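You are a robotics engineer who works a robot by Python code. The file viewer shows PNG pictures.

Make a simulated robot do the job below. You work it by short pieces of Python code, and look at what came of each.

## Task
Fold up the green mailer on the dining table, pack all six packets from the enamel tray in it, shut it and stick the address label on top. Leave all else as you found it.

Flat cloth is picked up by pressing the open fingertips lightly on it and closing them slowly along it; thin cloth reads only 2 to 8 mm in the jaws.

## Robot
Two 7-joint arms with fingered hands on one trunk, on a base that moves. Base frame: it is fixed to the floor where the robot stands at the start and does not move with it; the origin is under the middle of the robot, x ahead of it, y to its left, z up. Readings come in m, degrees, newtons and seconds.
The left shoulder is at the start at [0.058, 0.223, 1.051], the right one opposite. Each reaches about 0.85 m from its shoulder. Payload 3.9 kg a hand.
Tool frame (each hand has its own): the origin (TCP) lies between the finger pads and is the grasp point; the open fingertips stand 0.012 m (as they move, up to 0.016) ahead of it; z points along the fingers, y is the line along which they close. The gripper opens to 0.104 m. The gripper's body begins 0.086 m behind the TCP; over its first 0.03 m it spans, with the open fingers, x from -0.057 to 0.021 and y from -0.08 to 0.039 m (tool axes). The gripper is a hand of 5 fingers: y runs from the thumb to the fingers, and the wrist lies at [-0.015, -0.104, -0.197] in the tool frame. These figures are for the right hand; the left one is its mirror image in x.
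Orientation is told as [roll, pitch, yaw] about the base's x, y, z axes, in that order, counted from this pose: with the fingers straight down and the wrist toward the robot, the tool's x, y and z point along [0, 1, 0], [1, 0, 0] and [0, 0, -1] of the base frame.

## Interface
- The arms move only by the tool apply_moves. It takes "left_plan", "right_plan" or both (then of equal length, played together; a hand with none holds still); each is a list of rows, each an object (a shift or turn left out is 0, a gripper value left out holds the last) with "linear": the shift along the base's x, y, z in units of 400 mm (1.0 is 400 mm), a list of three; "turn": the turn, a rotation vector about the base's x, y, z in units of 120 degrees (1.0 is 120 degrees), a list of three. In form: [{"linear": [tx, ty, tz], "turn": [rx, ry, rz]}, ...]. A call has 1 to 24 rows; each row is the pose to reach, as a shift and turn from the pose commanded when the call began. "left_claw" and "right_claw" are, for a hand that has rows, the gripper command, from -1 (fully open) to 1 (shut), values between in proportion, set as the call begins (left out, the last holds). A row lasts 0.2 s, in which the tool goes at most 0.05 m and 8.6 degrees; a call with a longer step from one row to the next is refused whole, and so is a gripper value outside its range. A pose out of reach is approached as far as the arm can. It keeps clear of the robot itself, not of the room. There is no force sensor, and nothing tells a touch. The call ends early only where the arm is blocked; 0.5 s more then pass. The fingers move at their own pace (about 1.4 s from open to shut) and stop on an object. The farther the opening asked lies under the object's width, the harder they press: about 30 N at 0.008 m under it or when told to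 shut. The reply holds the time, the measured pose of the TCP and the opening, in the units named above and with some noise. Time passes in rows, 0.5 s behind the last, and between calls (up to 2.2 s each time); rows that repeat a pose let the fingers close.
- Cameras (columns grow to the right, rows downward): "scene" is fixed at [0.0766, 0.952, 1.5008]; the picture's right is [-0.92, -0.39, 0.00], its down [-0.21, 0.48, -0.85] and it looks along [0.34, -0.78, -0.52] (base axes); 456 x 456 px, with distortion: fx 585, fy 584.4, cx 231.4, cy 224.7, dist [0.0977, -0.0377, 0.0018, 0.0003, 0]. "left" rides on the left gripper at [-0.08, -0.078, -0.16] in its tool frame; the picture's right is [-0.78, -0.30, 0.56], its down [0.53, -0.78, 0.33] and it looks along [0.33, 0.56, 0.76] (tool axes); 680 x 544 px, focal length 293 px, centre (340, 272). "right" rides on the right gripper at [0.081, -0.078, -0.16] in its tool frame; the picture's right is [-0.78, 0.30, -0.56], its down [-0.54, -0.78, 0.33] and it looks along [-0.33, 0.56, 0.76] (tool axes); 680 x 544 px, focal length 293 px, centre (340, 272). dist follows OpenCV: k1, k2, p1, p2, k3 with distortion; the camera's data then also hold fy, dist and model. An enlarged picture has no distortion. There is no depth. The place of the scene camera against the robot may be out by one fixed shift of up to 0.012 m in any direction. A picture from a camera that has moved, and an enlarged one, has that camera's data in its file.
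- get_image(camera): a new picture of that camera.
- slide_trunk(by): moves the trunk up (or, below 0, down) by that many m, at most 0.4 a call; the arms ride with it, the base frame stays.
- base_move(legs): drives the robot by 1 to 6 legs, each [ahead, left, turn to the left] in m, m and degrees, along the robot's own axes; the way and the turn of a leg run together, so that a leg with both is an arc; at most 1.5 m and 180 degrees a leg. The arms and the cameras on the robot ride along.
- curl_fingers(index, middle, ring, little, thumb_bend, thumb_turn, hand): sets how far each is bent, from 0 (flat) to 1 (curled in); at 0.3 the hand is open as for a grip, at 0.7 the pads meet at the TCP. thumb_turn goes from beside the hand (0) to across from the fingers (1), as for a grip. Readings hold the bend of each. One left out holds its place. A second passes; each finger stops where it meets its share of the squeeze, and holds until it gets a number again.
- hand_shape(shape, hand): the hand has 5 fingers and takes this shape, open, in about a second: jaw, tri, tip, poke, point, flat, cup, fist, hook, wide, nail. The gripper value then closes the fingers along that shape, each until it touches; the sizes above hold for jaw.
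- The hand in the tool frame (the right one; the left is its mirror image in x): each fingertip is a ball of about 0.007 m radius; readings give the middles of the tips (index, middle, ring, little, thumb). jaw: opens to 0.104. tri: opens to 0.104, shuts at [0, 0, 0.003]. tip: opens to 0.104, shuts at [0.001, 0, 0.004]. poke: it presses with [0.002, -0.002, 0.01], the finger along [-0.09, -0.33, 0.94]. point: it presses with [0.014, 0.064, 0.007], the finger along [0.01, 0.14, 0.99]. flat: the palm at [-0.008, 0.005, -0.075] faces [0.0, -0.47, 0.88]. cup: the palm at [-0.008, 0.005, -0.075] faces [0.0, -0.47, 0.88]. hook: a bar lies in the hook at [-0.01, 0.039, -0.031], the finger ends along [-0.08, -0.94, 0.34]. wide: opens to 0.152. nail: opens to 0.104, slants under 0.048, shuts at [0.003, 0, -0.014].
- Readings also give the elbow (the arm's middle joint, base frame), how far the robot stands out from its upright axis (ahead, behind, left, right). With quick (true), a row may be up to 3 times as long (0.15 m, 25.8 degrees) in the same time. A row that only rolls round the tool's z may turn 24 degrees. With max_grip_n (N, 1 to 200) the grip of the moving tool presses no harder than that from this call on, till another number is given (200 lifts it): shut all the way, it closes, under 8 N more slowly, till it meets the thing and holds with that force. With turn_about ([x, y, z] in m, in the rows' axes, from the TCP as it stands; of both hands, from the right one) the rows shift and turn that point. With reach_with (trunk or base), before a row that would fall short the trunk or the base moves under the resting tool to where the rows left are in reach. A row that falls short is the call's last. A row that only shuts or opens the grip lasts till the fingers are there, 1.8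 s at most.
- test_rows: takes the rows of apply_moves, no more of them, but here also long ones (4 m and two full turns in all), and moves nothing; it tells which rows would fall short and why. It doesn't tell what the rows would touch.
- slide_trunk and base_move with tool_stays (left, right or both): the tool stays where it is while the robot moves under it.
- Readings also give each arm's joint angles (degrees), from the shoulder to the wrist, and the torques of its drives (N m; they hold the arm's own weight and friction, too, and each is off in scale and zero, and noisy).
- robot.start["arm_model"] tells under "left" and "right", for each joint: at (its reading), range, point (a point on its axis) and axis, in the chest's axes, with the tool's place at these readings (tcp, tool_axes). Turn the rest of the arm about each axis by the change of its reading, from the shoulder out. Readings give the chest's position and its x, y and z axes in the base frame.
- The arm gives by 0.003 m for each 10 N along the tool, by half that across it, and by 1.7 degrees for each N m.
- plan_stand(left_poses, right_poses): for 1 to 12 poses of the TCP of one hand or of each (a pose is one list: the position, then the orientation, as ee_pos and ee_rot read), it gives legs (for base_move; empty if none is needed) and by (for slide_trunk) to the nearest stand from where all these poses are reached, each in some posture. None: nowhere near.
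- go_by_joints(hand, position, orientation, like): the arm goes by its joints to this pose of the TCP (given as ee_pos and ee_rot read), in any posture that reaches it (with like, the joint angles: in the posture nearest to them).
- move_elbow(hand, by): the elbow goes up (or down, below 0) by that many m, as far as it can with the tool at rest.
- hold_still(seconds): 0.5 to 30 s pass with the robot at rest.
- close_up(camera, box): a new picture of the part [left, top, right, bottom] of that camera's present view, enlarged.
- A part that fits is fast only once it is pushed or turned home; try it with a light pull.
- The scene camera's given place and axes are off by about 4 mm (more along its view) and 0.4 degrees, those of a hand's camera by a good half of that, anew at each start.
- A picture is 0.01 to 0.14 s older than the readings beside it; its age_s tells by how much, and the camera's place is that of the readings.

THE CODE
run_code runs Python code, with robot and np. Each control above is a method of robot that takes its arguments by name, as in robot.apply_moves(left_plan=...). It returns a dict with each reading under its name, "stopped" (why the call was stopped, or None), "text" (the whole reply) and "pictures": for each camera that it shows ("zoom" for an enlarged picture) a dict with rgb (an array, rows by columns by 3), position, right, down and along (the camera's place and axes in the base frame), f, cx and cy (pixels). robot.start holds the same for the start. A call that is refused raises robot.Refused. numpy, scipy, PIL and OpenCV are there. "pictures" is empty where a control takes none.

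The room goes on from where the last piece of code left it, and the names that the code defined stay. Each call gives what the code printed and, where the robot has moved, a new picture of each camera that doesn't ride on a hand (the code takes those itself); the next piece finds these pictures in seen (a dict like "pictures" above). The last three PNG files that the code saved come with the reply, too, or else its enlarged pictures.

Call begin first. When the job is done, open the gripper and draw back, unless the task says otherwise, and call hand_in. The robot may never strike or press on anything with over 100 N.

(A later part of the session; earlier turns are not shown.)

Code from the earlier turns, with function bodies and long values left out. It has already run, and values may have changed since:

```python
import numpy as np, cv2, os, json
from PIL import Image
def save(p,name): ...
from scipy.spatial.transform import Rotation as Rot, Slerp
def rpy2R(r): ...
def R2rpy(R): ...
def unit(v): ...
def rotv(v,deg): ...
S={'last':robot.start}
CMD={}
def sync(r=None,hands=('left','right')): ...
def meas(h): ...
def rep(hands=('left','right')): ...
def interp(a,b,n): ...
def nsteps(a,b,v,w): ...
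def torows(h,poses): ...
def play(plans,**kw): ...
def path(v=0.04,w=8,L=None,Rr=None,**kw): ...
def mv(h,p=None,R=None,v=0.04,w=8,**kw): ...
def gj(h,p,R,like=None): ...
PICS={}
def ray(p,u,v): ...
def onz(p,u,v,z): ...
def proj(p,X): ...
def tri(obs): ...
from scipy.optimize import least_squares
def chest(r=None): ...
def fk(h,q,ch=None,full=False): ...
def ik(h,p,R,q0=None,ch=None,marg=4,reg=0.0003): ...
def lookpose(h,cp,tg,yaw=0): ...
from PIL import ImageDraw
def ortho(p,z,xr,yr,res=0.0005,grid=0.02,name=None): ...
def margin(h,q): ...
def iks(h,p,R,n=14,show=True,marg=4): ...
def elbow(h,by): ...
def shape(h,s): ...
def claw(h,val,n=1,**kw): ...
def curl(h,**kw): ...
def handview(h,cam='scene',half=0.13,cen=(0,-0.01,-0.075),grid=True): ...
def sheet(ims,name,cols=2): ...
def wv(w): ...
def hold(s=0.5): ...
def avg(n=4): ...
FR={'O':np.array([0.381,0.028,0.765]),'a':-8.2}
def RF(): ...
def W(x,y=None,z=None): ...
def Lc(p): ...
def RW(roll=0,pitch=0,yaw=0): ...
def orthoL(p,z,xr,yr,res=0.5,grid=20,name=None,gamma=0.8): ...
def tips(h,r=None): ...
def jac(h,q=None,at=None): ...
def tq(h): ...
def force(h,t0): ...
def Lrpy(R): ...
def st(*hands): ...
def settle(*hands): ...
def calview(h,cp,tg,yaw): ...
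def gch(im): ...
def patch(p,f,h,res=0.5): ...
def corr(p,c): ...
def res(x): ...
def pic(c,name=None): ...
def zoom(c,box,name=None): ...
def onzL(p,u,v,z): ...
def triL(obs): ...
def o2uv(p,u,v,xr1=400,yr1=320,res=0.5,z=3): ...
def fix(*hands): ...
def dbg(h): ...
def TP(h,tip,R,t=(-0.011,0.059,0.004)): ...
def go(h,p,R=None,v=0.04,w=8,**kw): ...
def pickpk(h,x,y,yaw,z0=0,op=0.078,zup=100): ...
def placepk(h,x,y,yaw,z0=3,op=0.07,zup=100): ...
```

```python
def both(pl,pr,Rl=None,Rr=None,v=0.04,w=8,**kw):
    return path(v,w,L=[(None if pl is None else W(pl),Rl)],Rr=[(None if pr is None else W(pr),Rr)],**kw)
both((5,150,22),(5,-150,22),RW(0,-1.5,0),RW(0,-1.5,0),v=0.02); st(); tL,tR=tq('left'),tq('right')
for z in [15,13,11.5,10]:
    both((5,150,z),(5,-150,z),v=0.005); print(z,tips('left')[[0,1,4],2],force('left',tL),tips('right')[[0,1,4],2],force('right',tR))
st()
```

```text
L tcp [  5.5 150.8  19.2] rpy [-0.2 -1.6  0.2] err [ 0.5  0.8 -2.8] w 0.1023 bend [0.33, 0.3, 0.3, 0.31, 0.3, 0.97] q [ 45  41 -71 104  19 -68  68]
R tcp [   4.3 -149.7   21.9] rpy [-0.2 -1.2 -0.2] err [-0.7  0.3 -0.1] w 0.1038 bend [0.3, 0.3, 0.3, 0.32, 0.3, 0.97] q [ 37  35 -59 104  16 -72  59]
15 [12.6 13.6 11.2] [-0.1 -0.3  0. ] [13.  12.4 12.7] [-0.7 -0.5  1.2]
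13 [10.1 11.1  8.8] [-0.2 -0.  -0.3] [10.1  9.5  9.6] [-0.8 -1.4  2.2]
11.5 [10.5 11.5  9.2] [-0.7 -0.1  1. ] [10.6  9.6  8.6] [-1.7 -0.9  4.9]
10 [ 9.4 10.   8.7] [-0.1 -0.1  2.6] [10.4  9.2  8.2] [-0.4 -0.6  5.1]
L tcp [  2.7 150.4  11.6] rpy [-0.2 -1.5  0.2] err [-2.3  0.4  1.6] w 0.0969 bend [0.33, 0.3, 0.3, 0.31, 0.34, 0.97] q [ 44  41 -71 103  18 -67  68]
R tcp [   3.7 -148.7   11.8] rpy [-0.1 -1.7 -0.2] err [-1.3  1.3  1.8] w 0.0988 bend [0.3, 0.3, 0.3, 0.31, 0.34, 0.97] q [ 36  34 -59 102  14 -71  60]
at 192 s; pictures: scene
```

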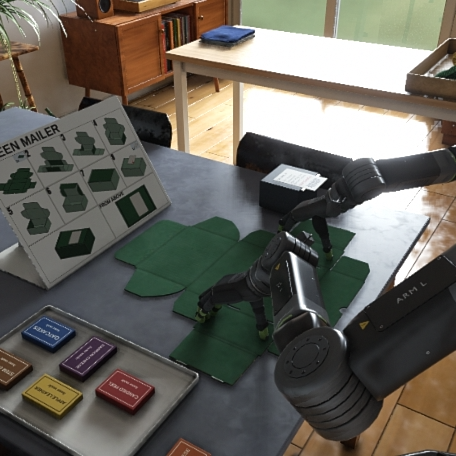

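```python
both((-65,135,10),(-65,-165,10),v=0.007); st()
both((-65,135,60),(-65,-165,60),v=0.02)
both((-65,200,170),(-65,-230,170),RW(-10,10,0),RW(10,10,0))
l=pic('left','l'); r=pic('right','r')
sheet([orthoL(l,3,(-260,340),(-340,300),res=0.8),orthoL(r,3,(-260,340),(-340,300),res=0.8)],'o1')
```

```text
L tcp [-64.9 135.9  12.1] rpy [-0.2 -1.5  0.3] err [0.1 0.9 2.1] w 0.0926 bend [0.32, 0.3, 0.3, 0.31, 0.38, 0.97] q [ 39  43 -73 116  11 -74  75]
R tcp [ -64.8 -164.1   14. ] rpy [ 0.1 -1.  -0.3] err [0.2 0.9 4. ] w 0.0951 bend [0.3, 0.3, 0.3, 0.31, 0.38, 0.97] q [ 30  42 -60 116  10 -74  65]
at 200 s; pictures: scene, l.png, r.png, o1.png
```

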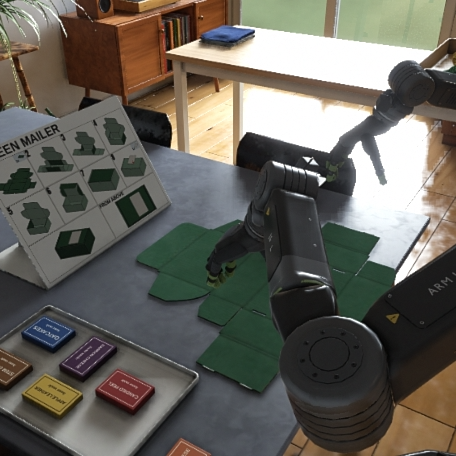

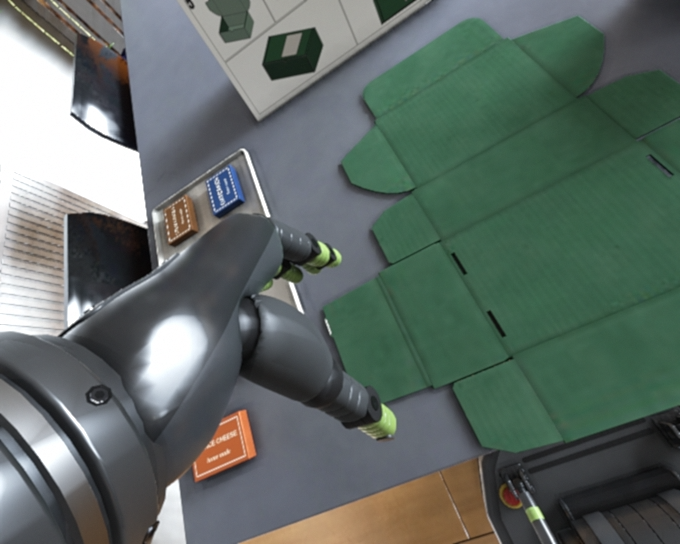

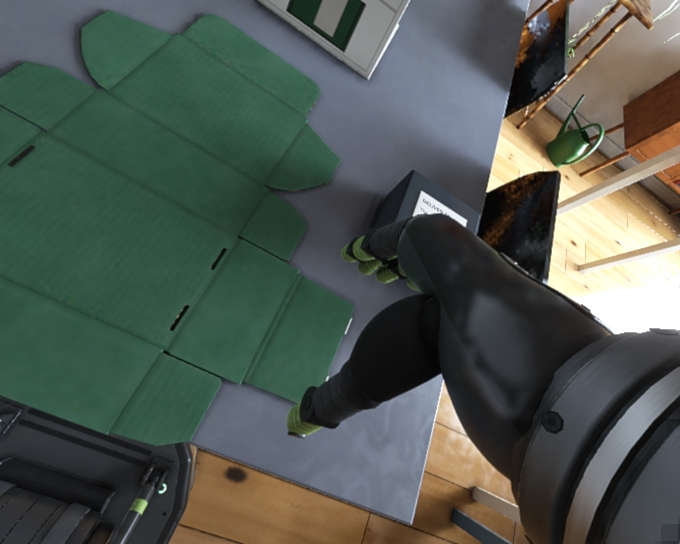

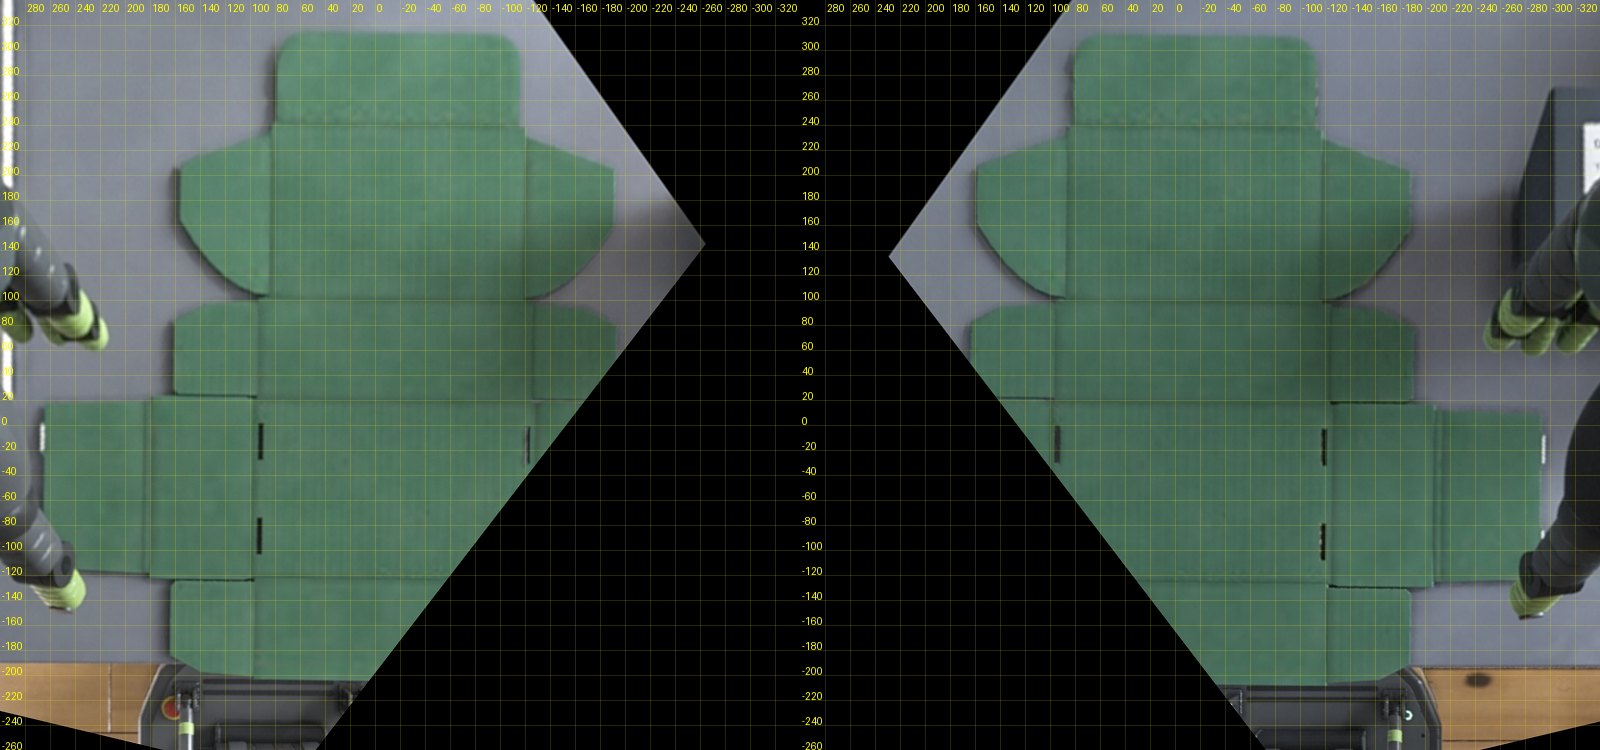

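```python
TF0={'O':FR['O'].copy(),'a':FR['a']}
def WT(x,y,z): return TF0['O']+rotv([0,0,1],TF0['a'])@np.array([x,y,z])/1000
def LT(p): return np.round((np.array(p)-TF0['O'])@rotv([0,0,1],TF0['a'])*1000,1)
def shiftframe(dx,dy,da=0): FR['O']=W(dx,dy,0); FR['a']+=da; print('frame in table coords',LT(FR['O']),FR['a']-TF0['a'])
shiftframe(-52,-13.5,-0.6)
def arcpt(th,R,r,al,rb=7.0):
    "ball centre (s outward, z) relative to hinge for a finger slanted al deg, pushing panel to th deg"
    t=np.radians(th); d=np.array([np.cos(t),np.sin(t)]); n=np.array([np.sin(t),-np.cos(t)])
    k=rb
    if th<al: a=np.radians(al-th); k=max(rb,(rb+0.5+(R-r)*np.sin(a))/np.cos(a))
    return r*d+(k+1.5)*n
def chk(h,poses,q0=None,ch=None):
    q=q0
    for p,R in poses:
        q,e=ik(h,p,R,q,ch=ch); print('  ',Lc(p),np.round(q),round(margin(h,q)),round(e,4),'elbow',Lc(fk(h,q,ch,full=True)[2][3]))
PT=(0.014,0.0654,-0.001)
Rp=RW(0,-37,-30)
def frontpose(th,y=45,R=Rp):
    r=np.interp(th,[0,20,50],[80,73,62]); s,z=arcpt(th,82,r,50); return TP('left',(-72-s,y,1.5+z),R,PT),R
cp,cR=chest()
for back in [0,0.08]:
    ch=(cp-RF()@[back,0,0],cR); print(back)
    chk('left',[frontpose(t) for t in [0,45,90,125]],ch=ch)
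    chk('right',[(W(12,-30,12),RW(0,0,60))],ch=ch)
```

```text
frame in table coords [-52.  -13.5   0. ] -0.5999999999999996
0
   [-189.7   82.9  -54.2] [  5.  47. -84. 110. -84. -49. 112.] 34 0.0 elbow [-398.3  454.   195.6]
   [-162.4   82.9   -1. ] [  8.  51. -82. 120. -72. -47. 102.] 24 0.0 elbow [-383.8  470.1  213.5]
   [-118.2   82.9   23.3] [ 15.  52. -80. 122. -62. -45.  97.] 22 0.0 elbow [-359.4  472.4  220.7]
   [-81.1  82.9  17. ] [ 19.  50. -79. 118. -58. -41.  98.] 26 0.0 elbow [-341.5  465.3  217.7]
   [ 12. -30.  12.] [ 43.  31. -64.  96.  53. -53.  -5.] 48 0.0 elbow [-209.2 -370.1  220.3]
0.08
   [-189.7   82.9  -54.2] [ -5.  40. -57. 105. -81. -27. 107.] 39 0.0 elbow [-509.6  424.3  170.6]
   [-162.4   82.9   -1. ] [  3.  45. -61. 114. -60. -30.  92.] 30 0.0 elbow [-474.8  445.8  188.2]
   [-118.2   82.9   23.3] [ 13.  46. -63. 114. -48. -30.  86.] 30 0.0 elbow [-436.1  448.2  196.3]
   [-81.1  82.9  17. ] [ 18.  43. -63. 108. -45. -27.  86.] 36 0.0 elbow [-414.   437.6  192.8]
   [ 12. -30.  12.] [ 49.  23. -62.  76.  63. -52. -19.] 46 0.0 elbow [-252.1 -329.7  233.8]
at 200 s; pictures: none, as the robot has not moved
```

```python
def base(legs,**kw):
    r=robot.base_move(legs=legs,**kw); S['last']=r; sync(); print('base',r['robot x, y, heading'],r['stopped'],'chest',Lc(chest()[0]))
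base([[-0.06,0,0]])
shape('right','poke'); shape('left','point')
go('right',(14,-25,90),RW(0,0,50)); go('right',(14,-25,25),v=0.02); fix('right'); st('right'); tR=tq('right')
for z in [14,12,10.5]:
    go('right',(14,-25,z),v=0.005); print(z,tips('right')[0],force('right',tR))
p,R=frontpose(0)
mv('left',p+RF()@[-0.03,0,0.12],R); mv('left',p+RF()@[-0.022,0,0],R,v=0.02); fix('left'); st(); print(tips('left'))
pic('left','l');pic('right','r');
```

```text
base [-0.1557, 0.0955, -8.0] None chest [-507.8    0.8  433.5]
R tcp [ 15.2 -23.5  24.9] rpy [-0.   0.2 50.2] err [ 1.2  1.5 -0.1] w 0.0 bend [0.71, 0.93, 0.95, 0.96, 1.0, 1.0] q [ 47  24 -62  87  49 -56   1]
14 [  9.6 -22.2  12. ] [-0.5 -0.9  0.5]
12 [ 11.4 -21.6   9.8] [-0.6 -0.8  1.9]
10.5 [ 11.2 -20.8  10.8] [ 0.8 -0.6  5.2]
L tcp [-211.6   84.8  -56.9] rpy [  0.1 -37.  -29.7] err [ 0.1  1.8 -2.7] w 0.0 bend [0.28, 1.0, 1.0, 1.0, 0.98, 0.87] q [  1  46 -73 108 -82 -40 111]
R tcp [ 12.2 -22.7  13.3] rpy [-0.1 -0.3 50.1] err [-1.8  2.3  2.8] w 0.0 bend [0.71, 0.93, 0.95, 0.96, 1.0, 1.0] q [ 46  24 -63  85  49 -53   1]
[[-175.3   47.1  -19.3]
 [-241.7  112.3  -15.9]
 [-239.8  129.2  -12.6]
 [-235.1  140.2   -9.3]
 [-213.1   64.6  -17. ]]
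at 215 s; pictures: scene, l.png, r.png
```

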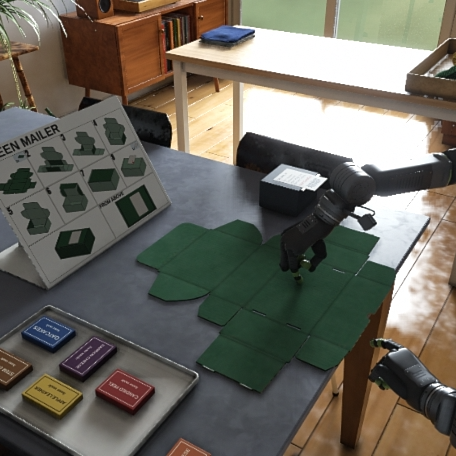

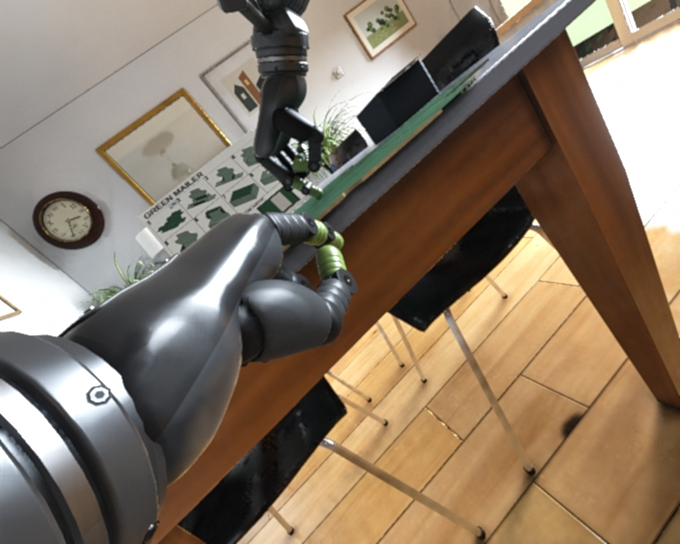

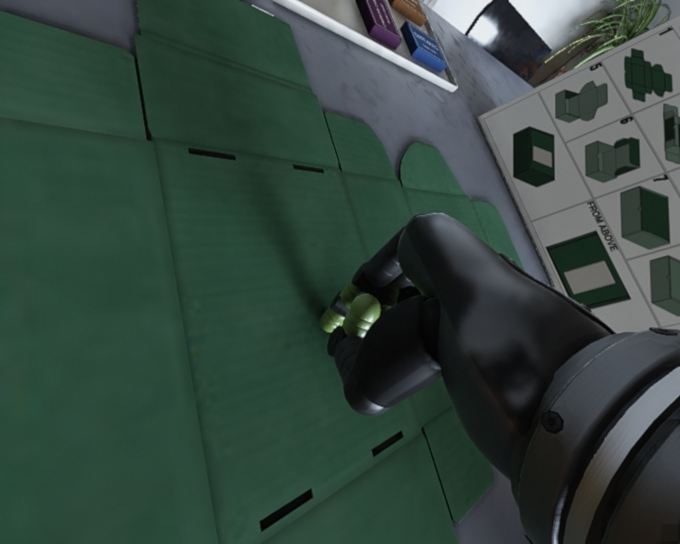

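```python
def fview(box,name,cam='scene'):
    return zoom(cam,box,name)
def zoomat(cam,pt,half,name=None):
    pc=pic(cam); X=W(pt); c=proj(pc,X)[0]; s=half/1000*pc['f']/((X-pc['position'])@pc['along']); H,Wd=pc['rgb'].shape[:2]
    sx=s*Wd/H
    c=[np.clip(c[0],sx,Wd-sx),np.clip(c[1],s,H-s)]
    return zoom(cam,[max(0,c[0]-sx),max(0,c[1]-s),min(Wd,c[0]+sx),min(H,c[1]+s)],name)
tL=tq('left')
path(v=0.006,L=[frontpose(t) for t in [0,5,10,15,20,25,30]]); print(tips('left')[0],force('left',tL),force('right',tR))
a=zoomat('scene',(-60,0,30),200)['rgb']
path(v=0.008,L=[frontpose(t) for t in range(35,61,5)]); print(tips('left')[0],force('left',tL),force('right',tR)); st()
b=zoomat('scene',(-60,0,30),200)['rgb']; sheet([a,b],'z'); pic('right','r');
```

```text
[-141.8   49.3   18.1] [-7.7  5.6  1.5] [ 0.9 -1.1  6. ]
[-113.    48.4   46. ] [-10.    5.8   1.2] [ 2.4 -1.3  7.4]
L tcp [-149.1   85.2    9. ] rpy [  0.2 -36.8 -30. ] err [-1.   2.3 -1.8] w 0.0 bend [0.29, 1.0, 1.0, 1.0, 0.98, 0.87] q [ 10  49 -70 117 -60 -37  95]
R tcp [ 13.  -21.7  16.8] rpy [-0.2 -0.6 50. ] err [-1.   3.3  6.3] w 0.0 bend [0.67, 0.93, 0.95, 0.96, 1.0, 1.0] q [ 46  24 -63  86  48 -53   2]
at 220 s; pictures: scene, z.png, r.png
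```

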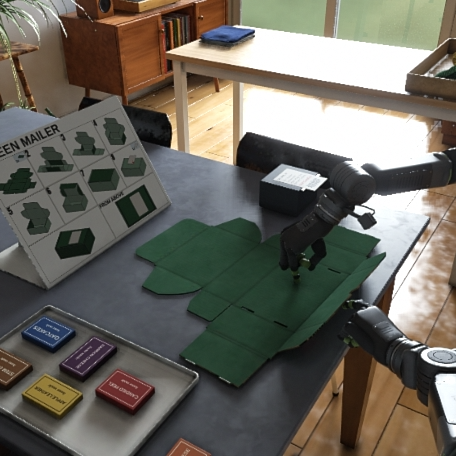

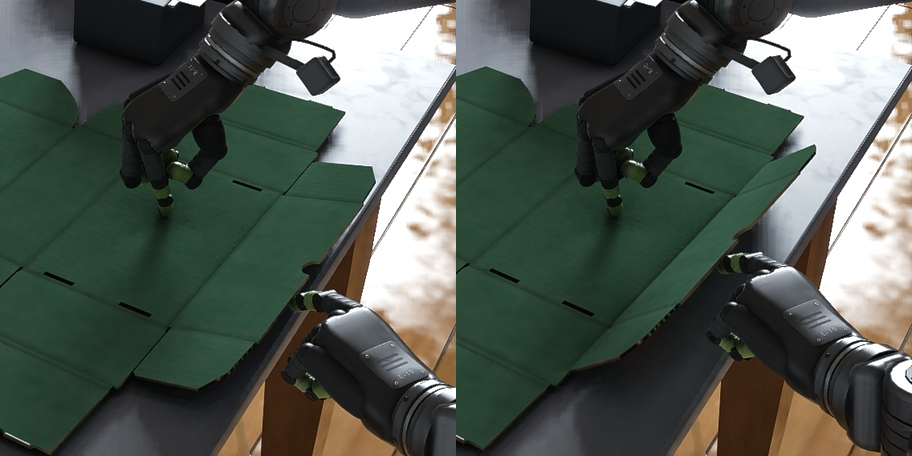

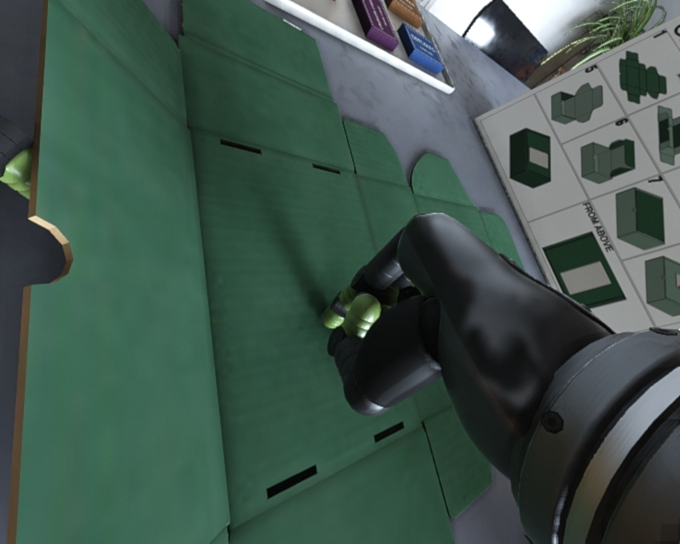

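```python
def Tm(R=np.eye(3),t=(0,0,0)): M=np.eye(4); M[:3,:3]=R; M[:3,3]=t; return M
def hinge(pt,axis,deg):
    R=rotv(axis,deg); return Tm(R,np.array(pt)-R@np.array(pt))
HZ=1.5
def mir(P): return [(x,-y) for x,y in P]
PAN={'base':(None,None,None,[(-72,-112.5),(-72,112.5),(72,112.5),(72,-112.5)]),
 'F':('base',(-72,0),(0,1,0),[(-72,110),(-153.5,110),(-153.5,10.5),(-146,7.5),(-143.5,0),(-146,-7.5),(-153.5,-10.5),(-153.5,-110),(-72,-110)]),
 'B':('base',(72,0),(0,-1,0),[(72,110),(153,110),(153,-110),(72,-110)]),
 'lid':('B',(153,0),(0,-1,0),[(153,102),(292,102),(292,-102),(153,-102)]),
 'tuck':('lid',(292,0),(0,-1,0),[(292,97),(347,97),(361,92),(367,78),(367,-78),(361,-92),(347,-97),(292,-97)])}
for sd,sg in (('L',1),('R',-1)):
    m=(lambda P:P) if sg>0 else mir
    PAN['eF'+sd]=('F',(0,110*sg),(sg,0,0),m([(-75.5,110),(-75.5,174),(-79,177.5),(-136,177.5),(-148,153),(-151,110)]))
    PAN['eB'+sd]=('B',(0,110*sg),(sg,0,0),m([(74.5,110),(74.5,174),(78,177.5),(135,177.5),(147,153),(150,110)]))
    PAN['S'+sd]=('base',(0,112.5*sg),(sg,0,0),m([(-73,112.5),(-73,194.5),(73,194.5),(73,112.5)]))
    PAN['T'+sd]=('S'+sd,(0,194.5*sg),(sg,0,0),m([(-69,194.5),(-69,201.5),(69,201.5),(69,194.5)]))
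    PAN['I'+sd]=('T'+sd,(0,201.5*sg),(sg,0,0),m([(-69,201.5),(-66,280),(-50,280),(-48,284),(-27,284),(-25,280),(25,280),(27,284),(48,284),(50,280),(66,280),(69,201.5)]))
    PAN['D'+sd]=('lid',(0,102*sg),(sg,0,0),m([(155,102),(158,118),(170,138),(190,158),(215,174),(260,174),(284,102)]))
M={k:0. for k in PAN if k!='base'}; M.update(x=0.,y=0.,z=0.,yaw=0.,pitch=0.,roll=0.)
def frames(M):
    T={'base':Tm(Rot.from_euler('xyz',[M['roll'],M['pitch'],M['yaw']],degrees=True).as_matrix(),(M['x'],M['y'],M['z']))}
    for k,(par,pt,ax,_) in PAN.items():
        if par: T[k]=T[par]@hinge((pt[0],pt[1],HZ),ax,M[k])
    return T
def mp(k,x,y,z=3,Mm=None):
    return (frames(Mm or M)[k]@[x,y,z,1])[:3]
def overlay(p,name=None,Mm=None,scale=1,gamma=0.75,only=None):
    T=frames(Mm or M); im=(255*(p['rgb']/255.)**gamma).astype(np.uint8)
    I=Image.fromarray(im); I=I.resize((int(I.width*scale),int(I.height*scale)),Image.BICUBIC); d=ImageDraw.Draw(I,'RGBA')
    polys=[(k,v[3]) for k,v in PAN.items() if only is None or k in only]+[('base',[(x-14,y-2),(x+14,y-2),(x+14,y+2),(x-14,y+2)]) for x in (-37.5,37.5) for y in (-107,107)]
    for k,P in polys:
        X=W((np.array([[x,y,3,1] for x,y in P+P[:1]])@T[k].T)[:,:3])
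        if ((X-p['position'])@p['along']).min()<0.02: continue
        uv=(proj(p,X)+0.5)*scale-0.5; d.line([tuple(u) for u in uv],fill=(255,60,255,170))
    if name: I.save(name+'.png')
    return np.array(I)
def fit(obs,keys,prior=None):
    "obs: (pic,panel,(x,y[,z]),(u,v))"
    x0=np.array([M[k] for k in keys])
    def f(x):
        Mm=dict(M); Mm.update(zip(keys,x)); T=frames(Mm)
        return np.r_[np.ravel([proj(p,W((T[k]@[pt[0],pt[1],pt[2] if len(pt)>2 else 3,1])[:3]))[0]-uv for p,k,pt,uv in obs]),(x-x0)*0.01]
    s=least_squares(f,x0); M.update(zip(keys,s.x)); print({k:round(float(M[k]),1) for k in keys},'res',np.round(s.fun[:2*len(obs)],1))
r=PICS['r']; M['F']=50
fit([(r,'base',(-37.5,107),(240,147)),(r,'base',(37.5,107),(326,168)),(r,'base',(-37.5,-107),(291,481)),(r,'base',(37.5,-107),(389,432)),(r,'F',(-153.5,10.5),(36,217)),(r,'F',(-153.5,-10.5),(31,284))],['x','y','z','yaw','pitch','roll','F'])
overlay(r,'o1',scale=1.5); overlay(zoomat('scene',(30,0,30),300),'o2',scale=1.8);
```

```text
{'x': 11.0, 'y': 8.8, 'z': 3.9, 'yaw': -4.3, 'pitch': 0.3, 'roll': 0.1, 'F': 44.5} res [ 0.1  0.1 -0.1 -0.3  0.2  0.1 -0.2  0.3 -0.6  0.3  0.6 -0.4]
at 220 s; pictures: o1.png, o2.png
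```

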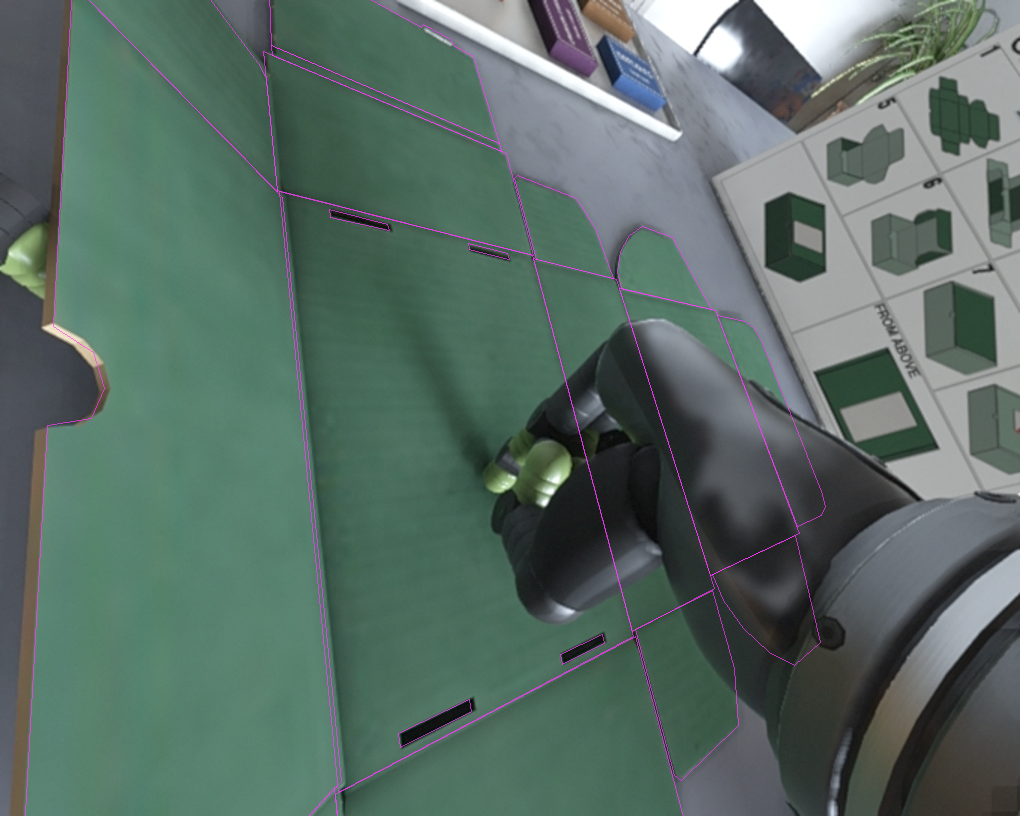

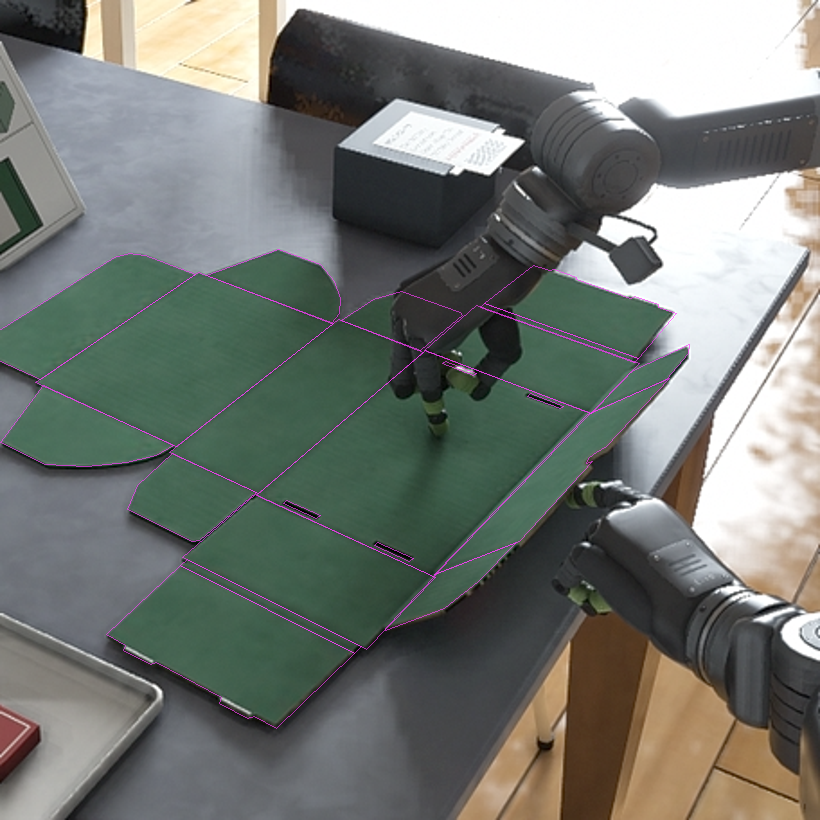

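```python
t1=tq('left');tr1=tq('right')
p,R=CMD['left']
mv('left',p+RF()@[-0.006,0,-0.006],v=0.004); print(force('left',t1),force('right',tr1))
mv('left',p+RF()@[-0.016,0,-0.012],v=0.004); print(force('left',t1),force('right',tr1))
mv('left',p+RF()@[-0.06,0,-0.015],v=0.008); print(force('left',t1),force('right',tr1)); st()
r=pic('right','r'); overlay(zoomat('scene',(30,0,30),300),'o2',scale=1.8);
```

```text
[1.4 0.2 0.9] [-0.5  2.1 -1.6]
[ 4.3 -1.8  0.6] [-0.1  3.1 -4.9]
[10.2 -5.5 -2. ] [-2.8  1.1 -3.9]
L tcp [-209.1   85.2   -5.3] rpy [ -0.2 -37.2 -29.5] err [-1.   2.3 -1.1] w 0.096 bend [0.29, 1.0, 1.0, 1.0, 0.98, 0.87] q [  2  50 -72 118 -73 -41 101]
R tcp [ 11.8 -21.2  12.7] rpy [ 0.  -0.2 50.1] err [-2.2  3.8  2.2] w 0.0 bend [0.72, 0.93, 0.95, 0.96, 1.0, 1.0] q [ 46  24 -63  85  49 -53   1]
at 224 s; pictures: scene, r.png, o2.png
```

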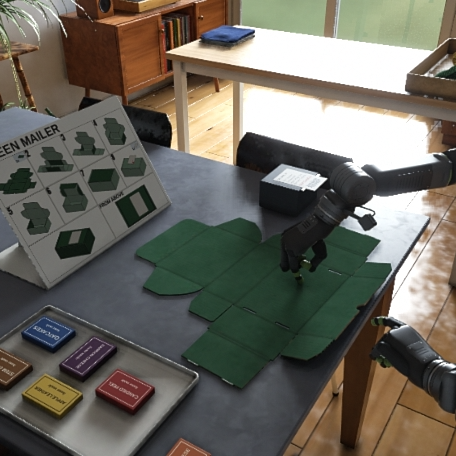

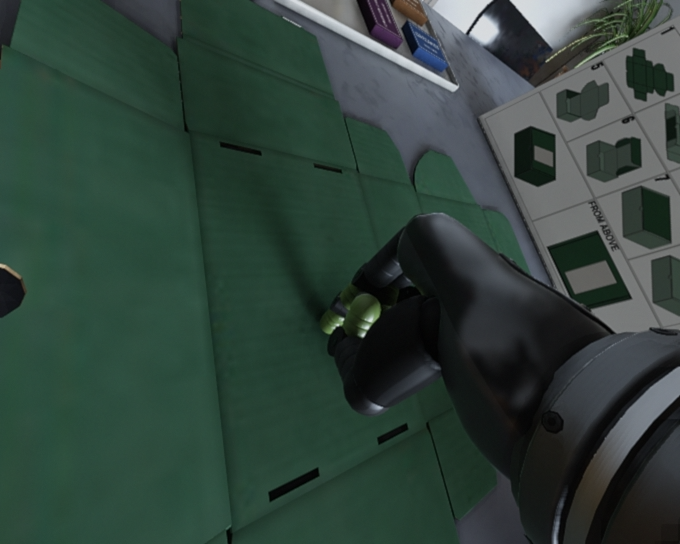

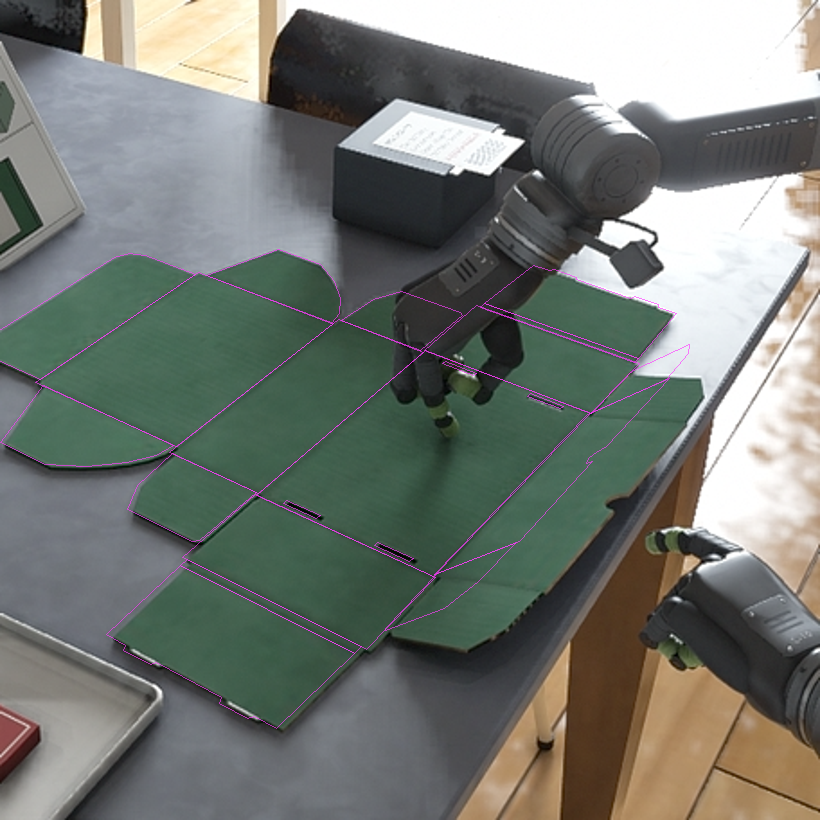

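```python
r=PICS['r']; s=zoomat('scene',(30,0,30),300); M.update(z=0,pitch=0,roll=0,F=15)
fit([(r,'base',(-37.5,107),(240,149)),(r,'base',(37.5,107),(328,168)),(r,'base',(-37.5,-107),(294,484)),(r,'base',(37.5,-107),(392,434)),(r,'F',(-143.5,0),(24,290)),(s,'F',(-143.5,0),(608/1.8,502/1.8))],['x','y','z','yaw','F'])
```

```text
{'x': 11.9, 'y': 7.2, 'z': 0.4, 'yaw': -3.9, 'F': 20.6} res [ 1.9  1.2 -0.5  1.4  0.6 -1.5 -0.4 -0.6 -1.5  0.1 -0.8 -1.6]
at 224 s; pictures: 266_zoom.png
```

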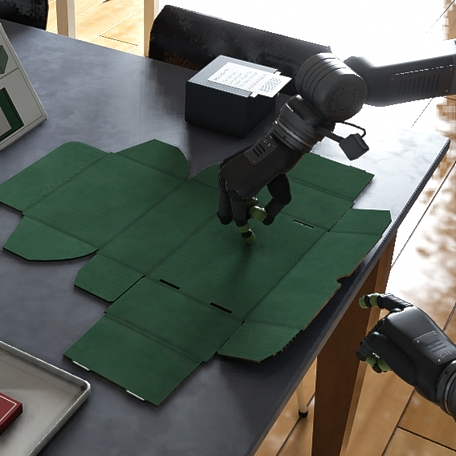

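```python
def recentre():
    shiftframe(M['x'],M['y'],M['yaw']); M.update(x=0.,y=0.,yaw=0.,z=0.,pitch=0.,roll=0.)
recentre()
go('right',(14,-15,70),v=0.02); shape('right','jaw'); claw('right',-1,n=3)
go('right',(18,0,60),RW(0,0,85)); claw('right',1,n=2,max_grip_n=25); go('right',(18,0,24),v=0.02); st('right'); print(tips('right')); tR=tq('right')
for z in [15,12,10]:
    go('right',(18,0,z),v=0.005); print(z,tips('right')[[0,1,4],2],force('right',tR))
st('right')
Rp=RW(0,-37,-25)
def frontpose(th,y=0,R=None):
    R=Rp if R is None else R
    r=np.interp(th,[0,20,50],[76,70,63]); s,z=arcpt(th,82,r,48); return TP('left',(-72-s,y,1.5+z),R,PT),R
p,R=frontpose(22); mv('left',p+RF()@[-0.04,0,0.002],R,v=0.02); st('left'); print(tips('left')[0],Lc(p))
pic('right','r');
```

```text
frame in table coords [-40.   -6.5   0. ] -4.53870488344497
R tcp [18.7  3.2 23.3] rpy [ 0.1 -0.1 85.1] err [ 0.7  3.2 -0.7] w 0.0 bend [0.7, 0.71, 0.71, 0.71, 0.74, 1.0] q [ 54  15 -62  65  77 -60 -47]
[[12.3  7.6 19.6]
 [29.1  3.9 20.1]
 [47.2  5.  22.5]
 [62.   5.5 35.3]
 [19.5  1.7 22.5]]
15 [10.9 11.2 13.6] [-0.4  0.9  1.8]
12 [10.8 11.1 13.5] [-0.6  0.1  6.3]
10 [10.7 11.  13.4] [-0.9  0.1  7.6]
R tcp [17.6  2.7 14.2] rpy [ 0.  -0.5 85.1] err [-0.4  2.7  4.2] w 0.0 bend [0.7, 0.71, 0.71, 0.71, 0.74, 1.0] q [ 53  15 -62  64  77 -59 -48]
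L tcp [-224.6   35.3  -25. ] rpy [  0.1 -36.9 -24.9] err [-1.3  0.8  0.4] w 0.096 bend [0.29, 1.0, 1.0, 1.0, 0.98, 0.87] q [  2  44 -74 114 -73 -43  99]
[-185.3    1.6   13.4] [-183.3   34.5  -27.4]
at 237 s; pictures: scene, r.png
```

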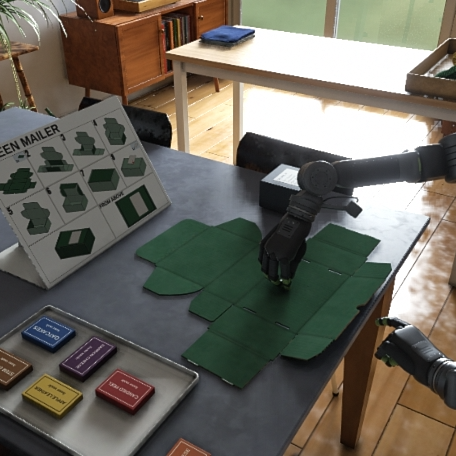

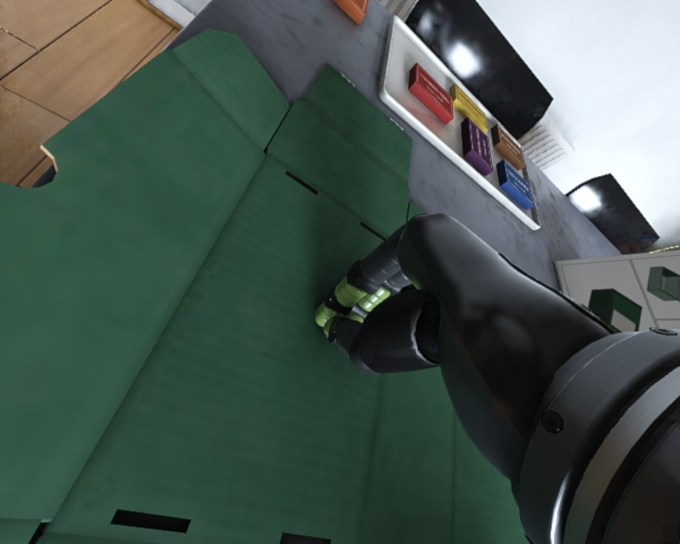

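```python
path(v=0.008,L=[frontpose(t,y=16) for t in range(22,95,6)]); print(tips('left')[0],force('right',tR)); st()
M['F']=90
r=pic('right'); sheet([overlay(r),overlay(zoomat('scene',(0,0,30),220),scale=1.2)],'o1')
```

```text
[-80.1  19.   60.7] [2.  1.2 6.4]
L tcp [-118.9   52.4   23.2] rpy [  0.2 -37.  -25.5] err [-1.9  1.9 -1.6] w 0.0 bend [0.29, 1.0, 1.0, 1.0, 0.98, 0.87] q [ 18  45 -70 115 -49 -37  88]
R tcp [17.6  2.7 14.2] rpy [-0.1 -0.4 85. ] err [-0.4  2.7  4.2] w 0.0 bend [0.7, 0.71, 0.71, 0.71, 0.74, 1.0] q [ 53  15 -62  64  77 -59 -48]
at 242 s; pictures: scene, o1.png
```

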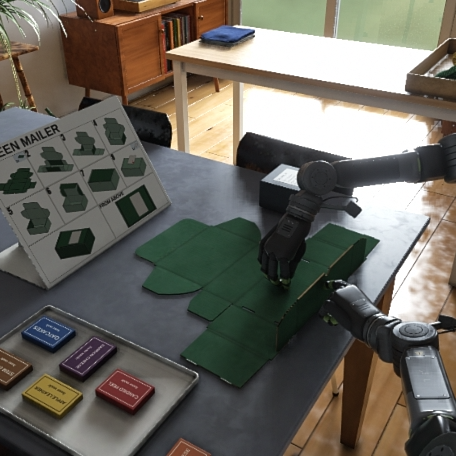

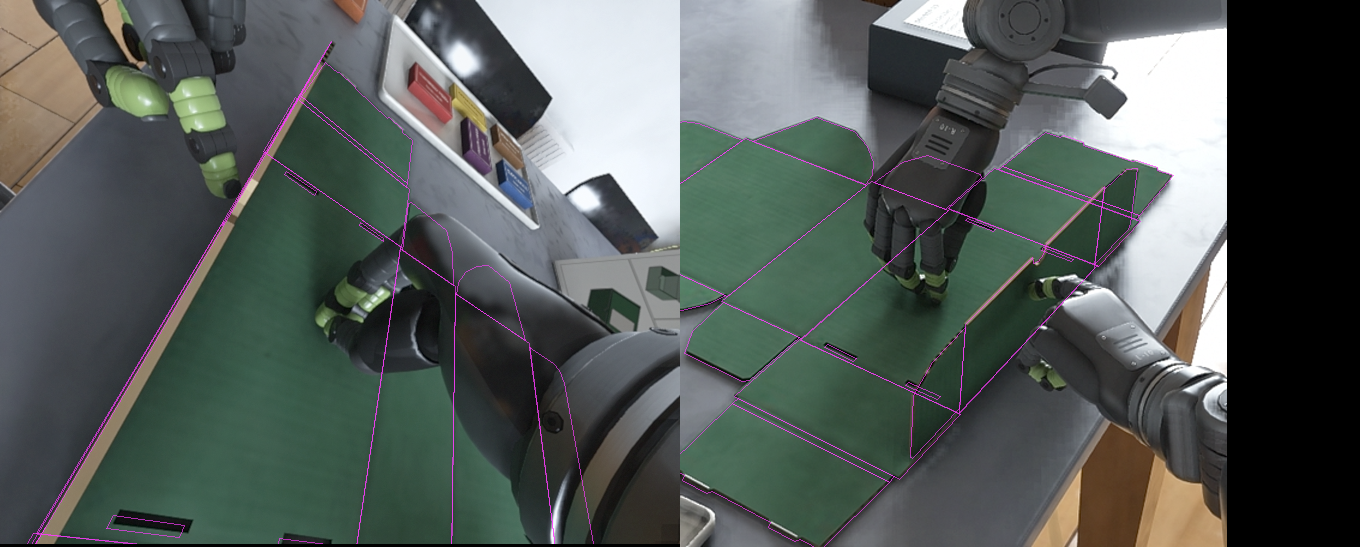

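```python
path(v=0.008,L=[frontpose(t,y=16) for t in range(98,119,5)]); print(tips('left')[0],force('right',tR))
M['F']=114; r1_=pic('right'); a=overlay(r1_)
path(v=0.008,L=[frontpose(t,y=16) for t in range(110,69,-10)]); M['F']=90
r=pic('right','r'); sheet([a,overlay(r)],'o1')
```

```text
[-51.4  16.4  59.7] [2.1 1.2 6.4]
at 246 s; pictures: scene, r.png, o1.png
```

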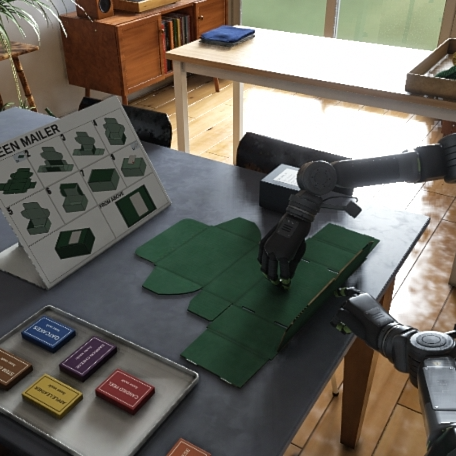

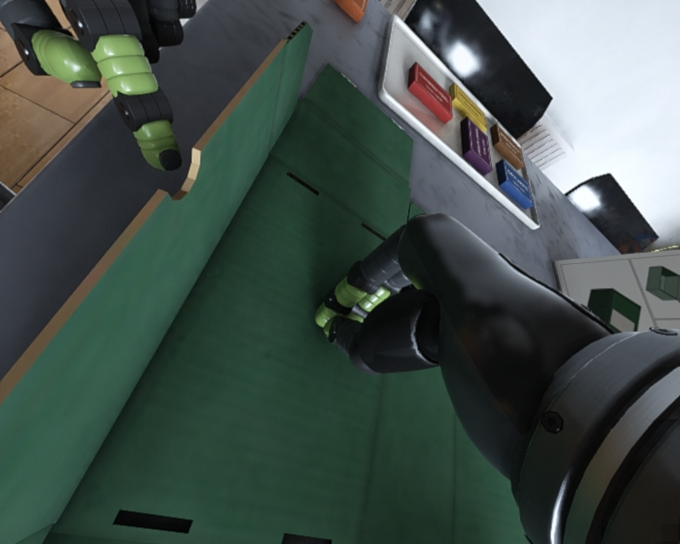

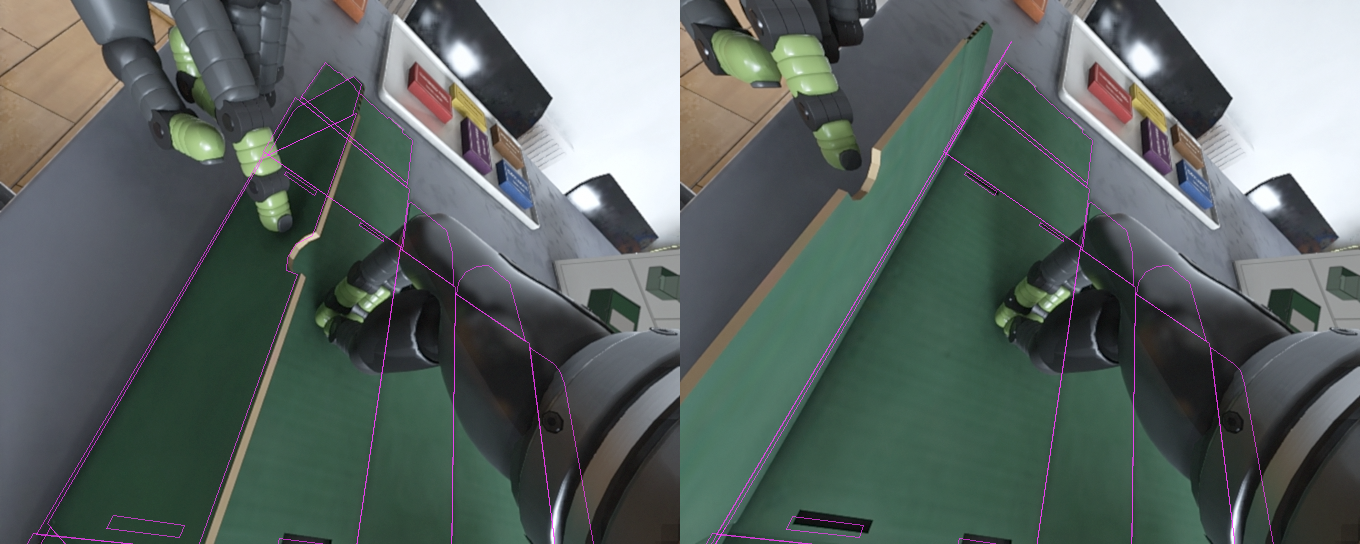

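```python
r=PICS['r']; M['F']=75
fit([(r,'base',(-37.5,107),(303,183)),(r,'base',(37.5,107),(373,230)),(r,'base',(-37.5,-107),(153,521)),(r,'F',(-153.5,10.5),(200,151)),(r,'F',(-153.5,-10.5),(169,194))],['x','y','yaw','F'])
path(v=0.01,L=[frontpose(t,y=16) for t in range(80,138,7)]); print(tips('left')[0],force('right',tR))
r1_=pic('right')
path(v=0.01,L=[frontpose(t,y=16) for t in range(130,69,-10)])
r=pic('right','r'); sheet([r1_['rgb'],r['rgb']],'o1')
```

```text
{'x': 1.0, 'y': 1.8, 'yaw': 0.4, 'F': 76.4} res [-1.3 -0.4 -0.3  0.8  0.7  2.   0.4  0.6  0.5 -2.6]
[-37.2  17.6  51.9] [2.3 1.6 6. ]
at 253 s; pictures: scene, r.png, o1.png
```

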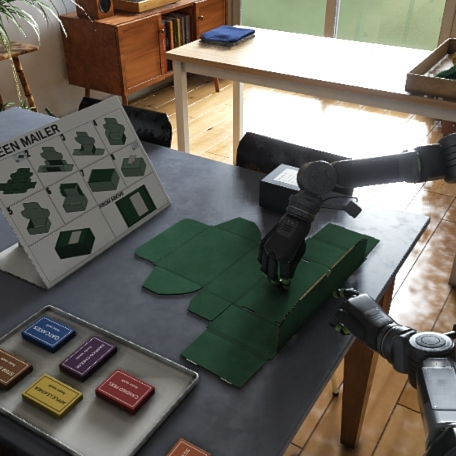

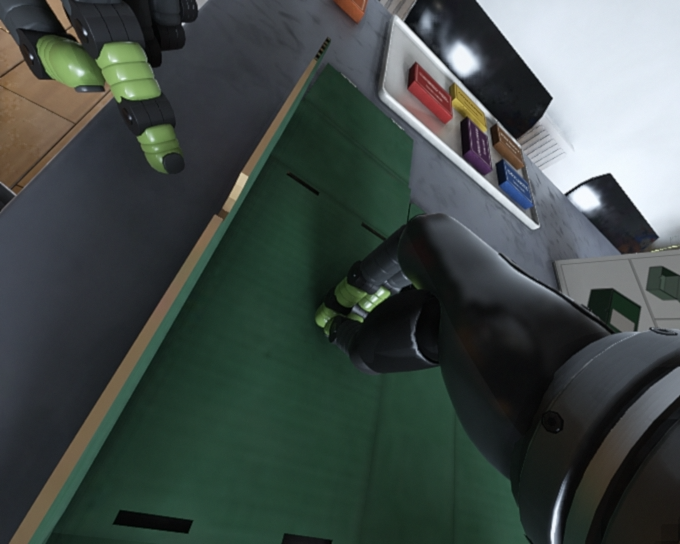

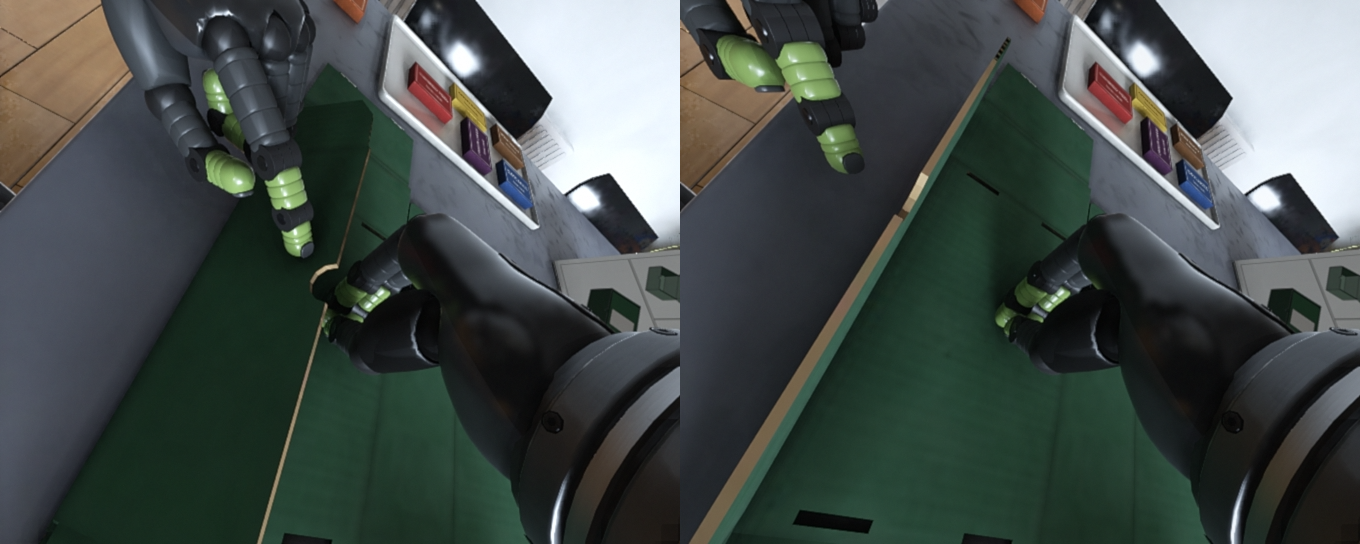

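```python
r=PICS['r']; M['F']=87
fit([(r,'F',(-153.5,10.5),(249,177)),(r,'F',(-153.5,-10.5),(224,219))],['F'])
a=zoom('right',[180,130,300,226])['rgb']
hold(10); b=zoom('right',[180,130,300,226])['rgb']; sheet([a,b],'o1')
```

```text
{'F': 89.1} res [-0.6  0.7  0.6 -0.8]
at 263 s; pictures: scene, o1.png
```

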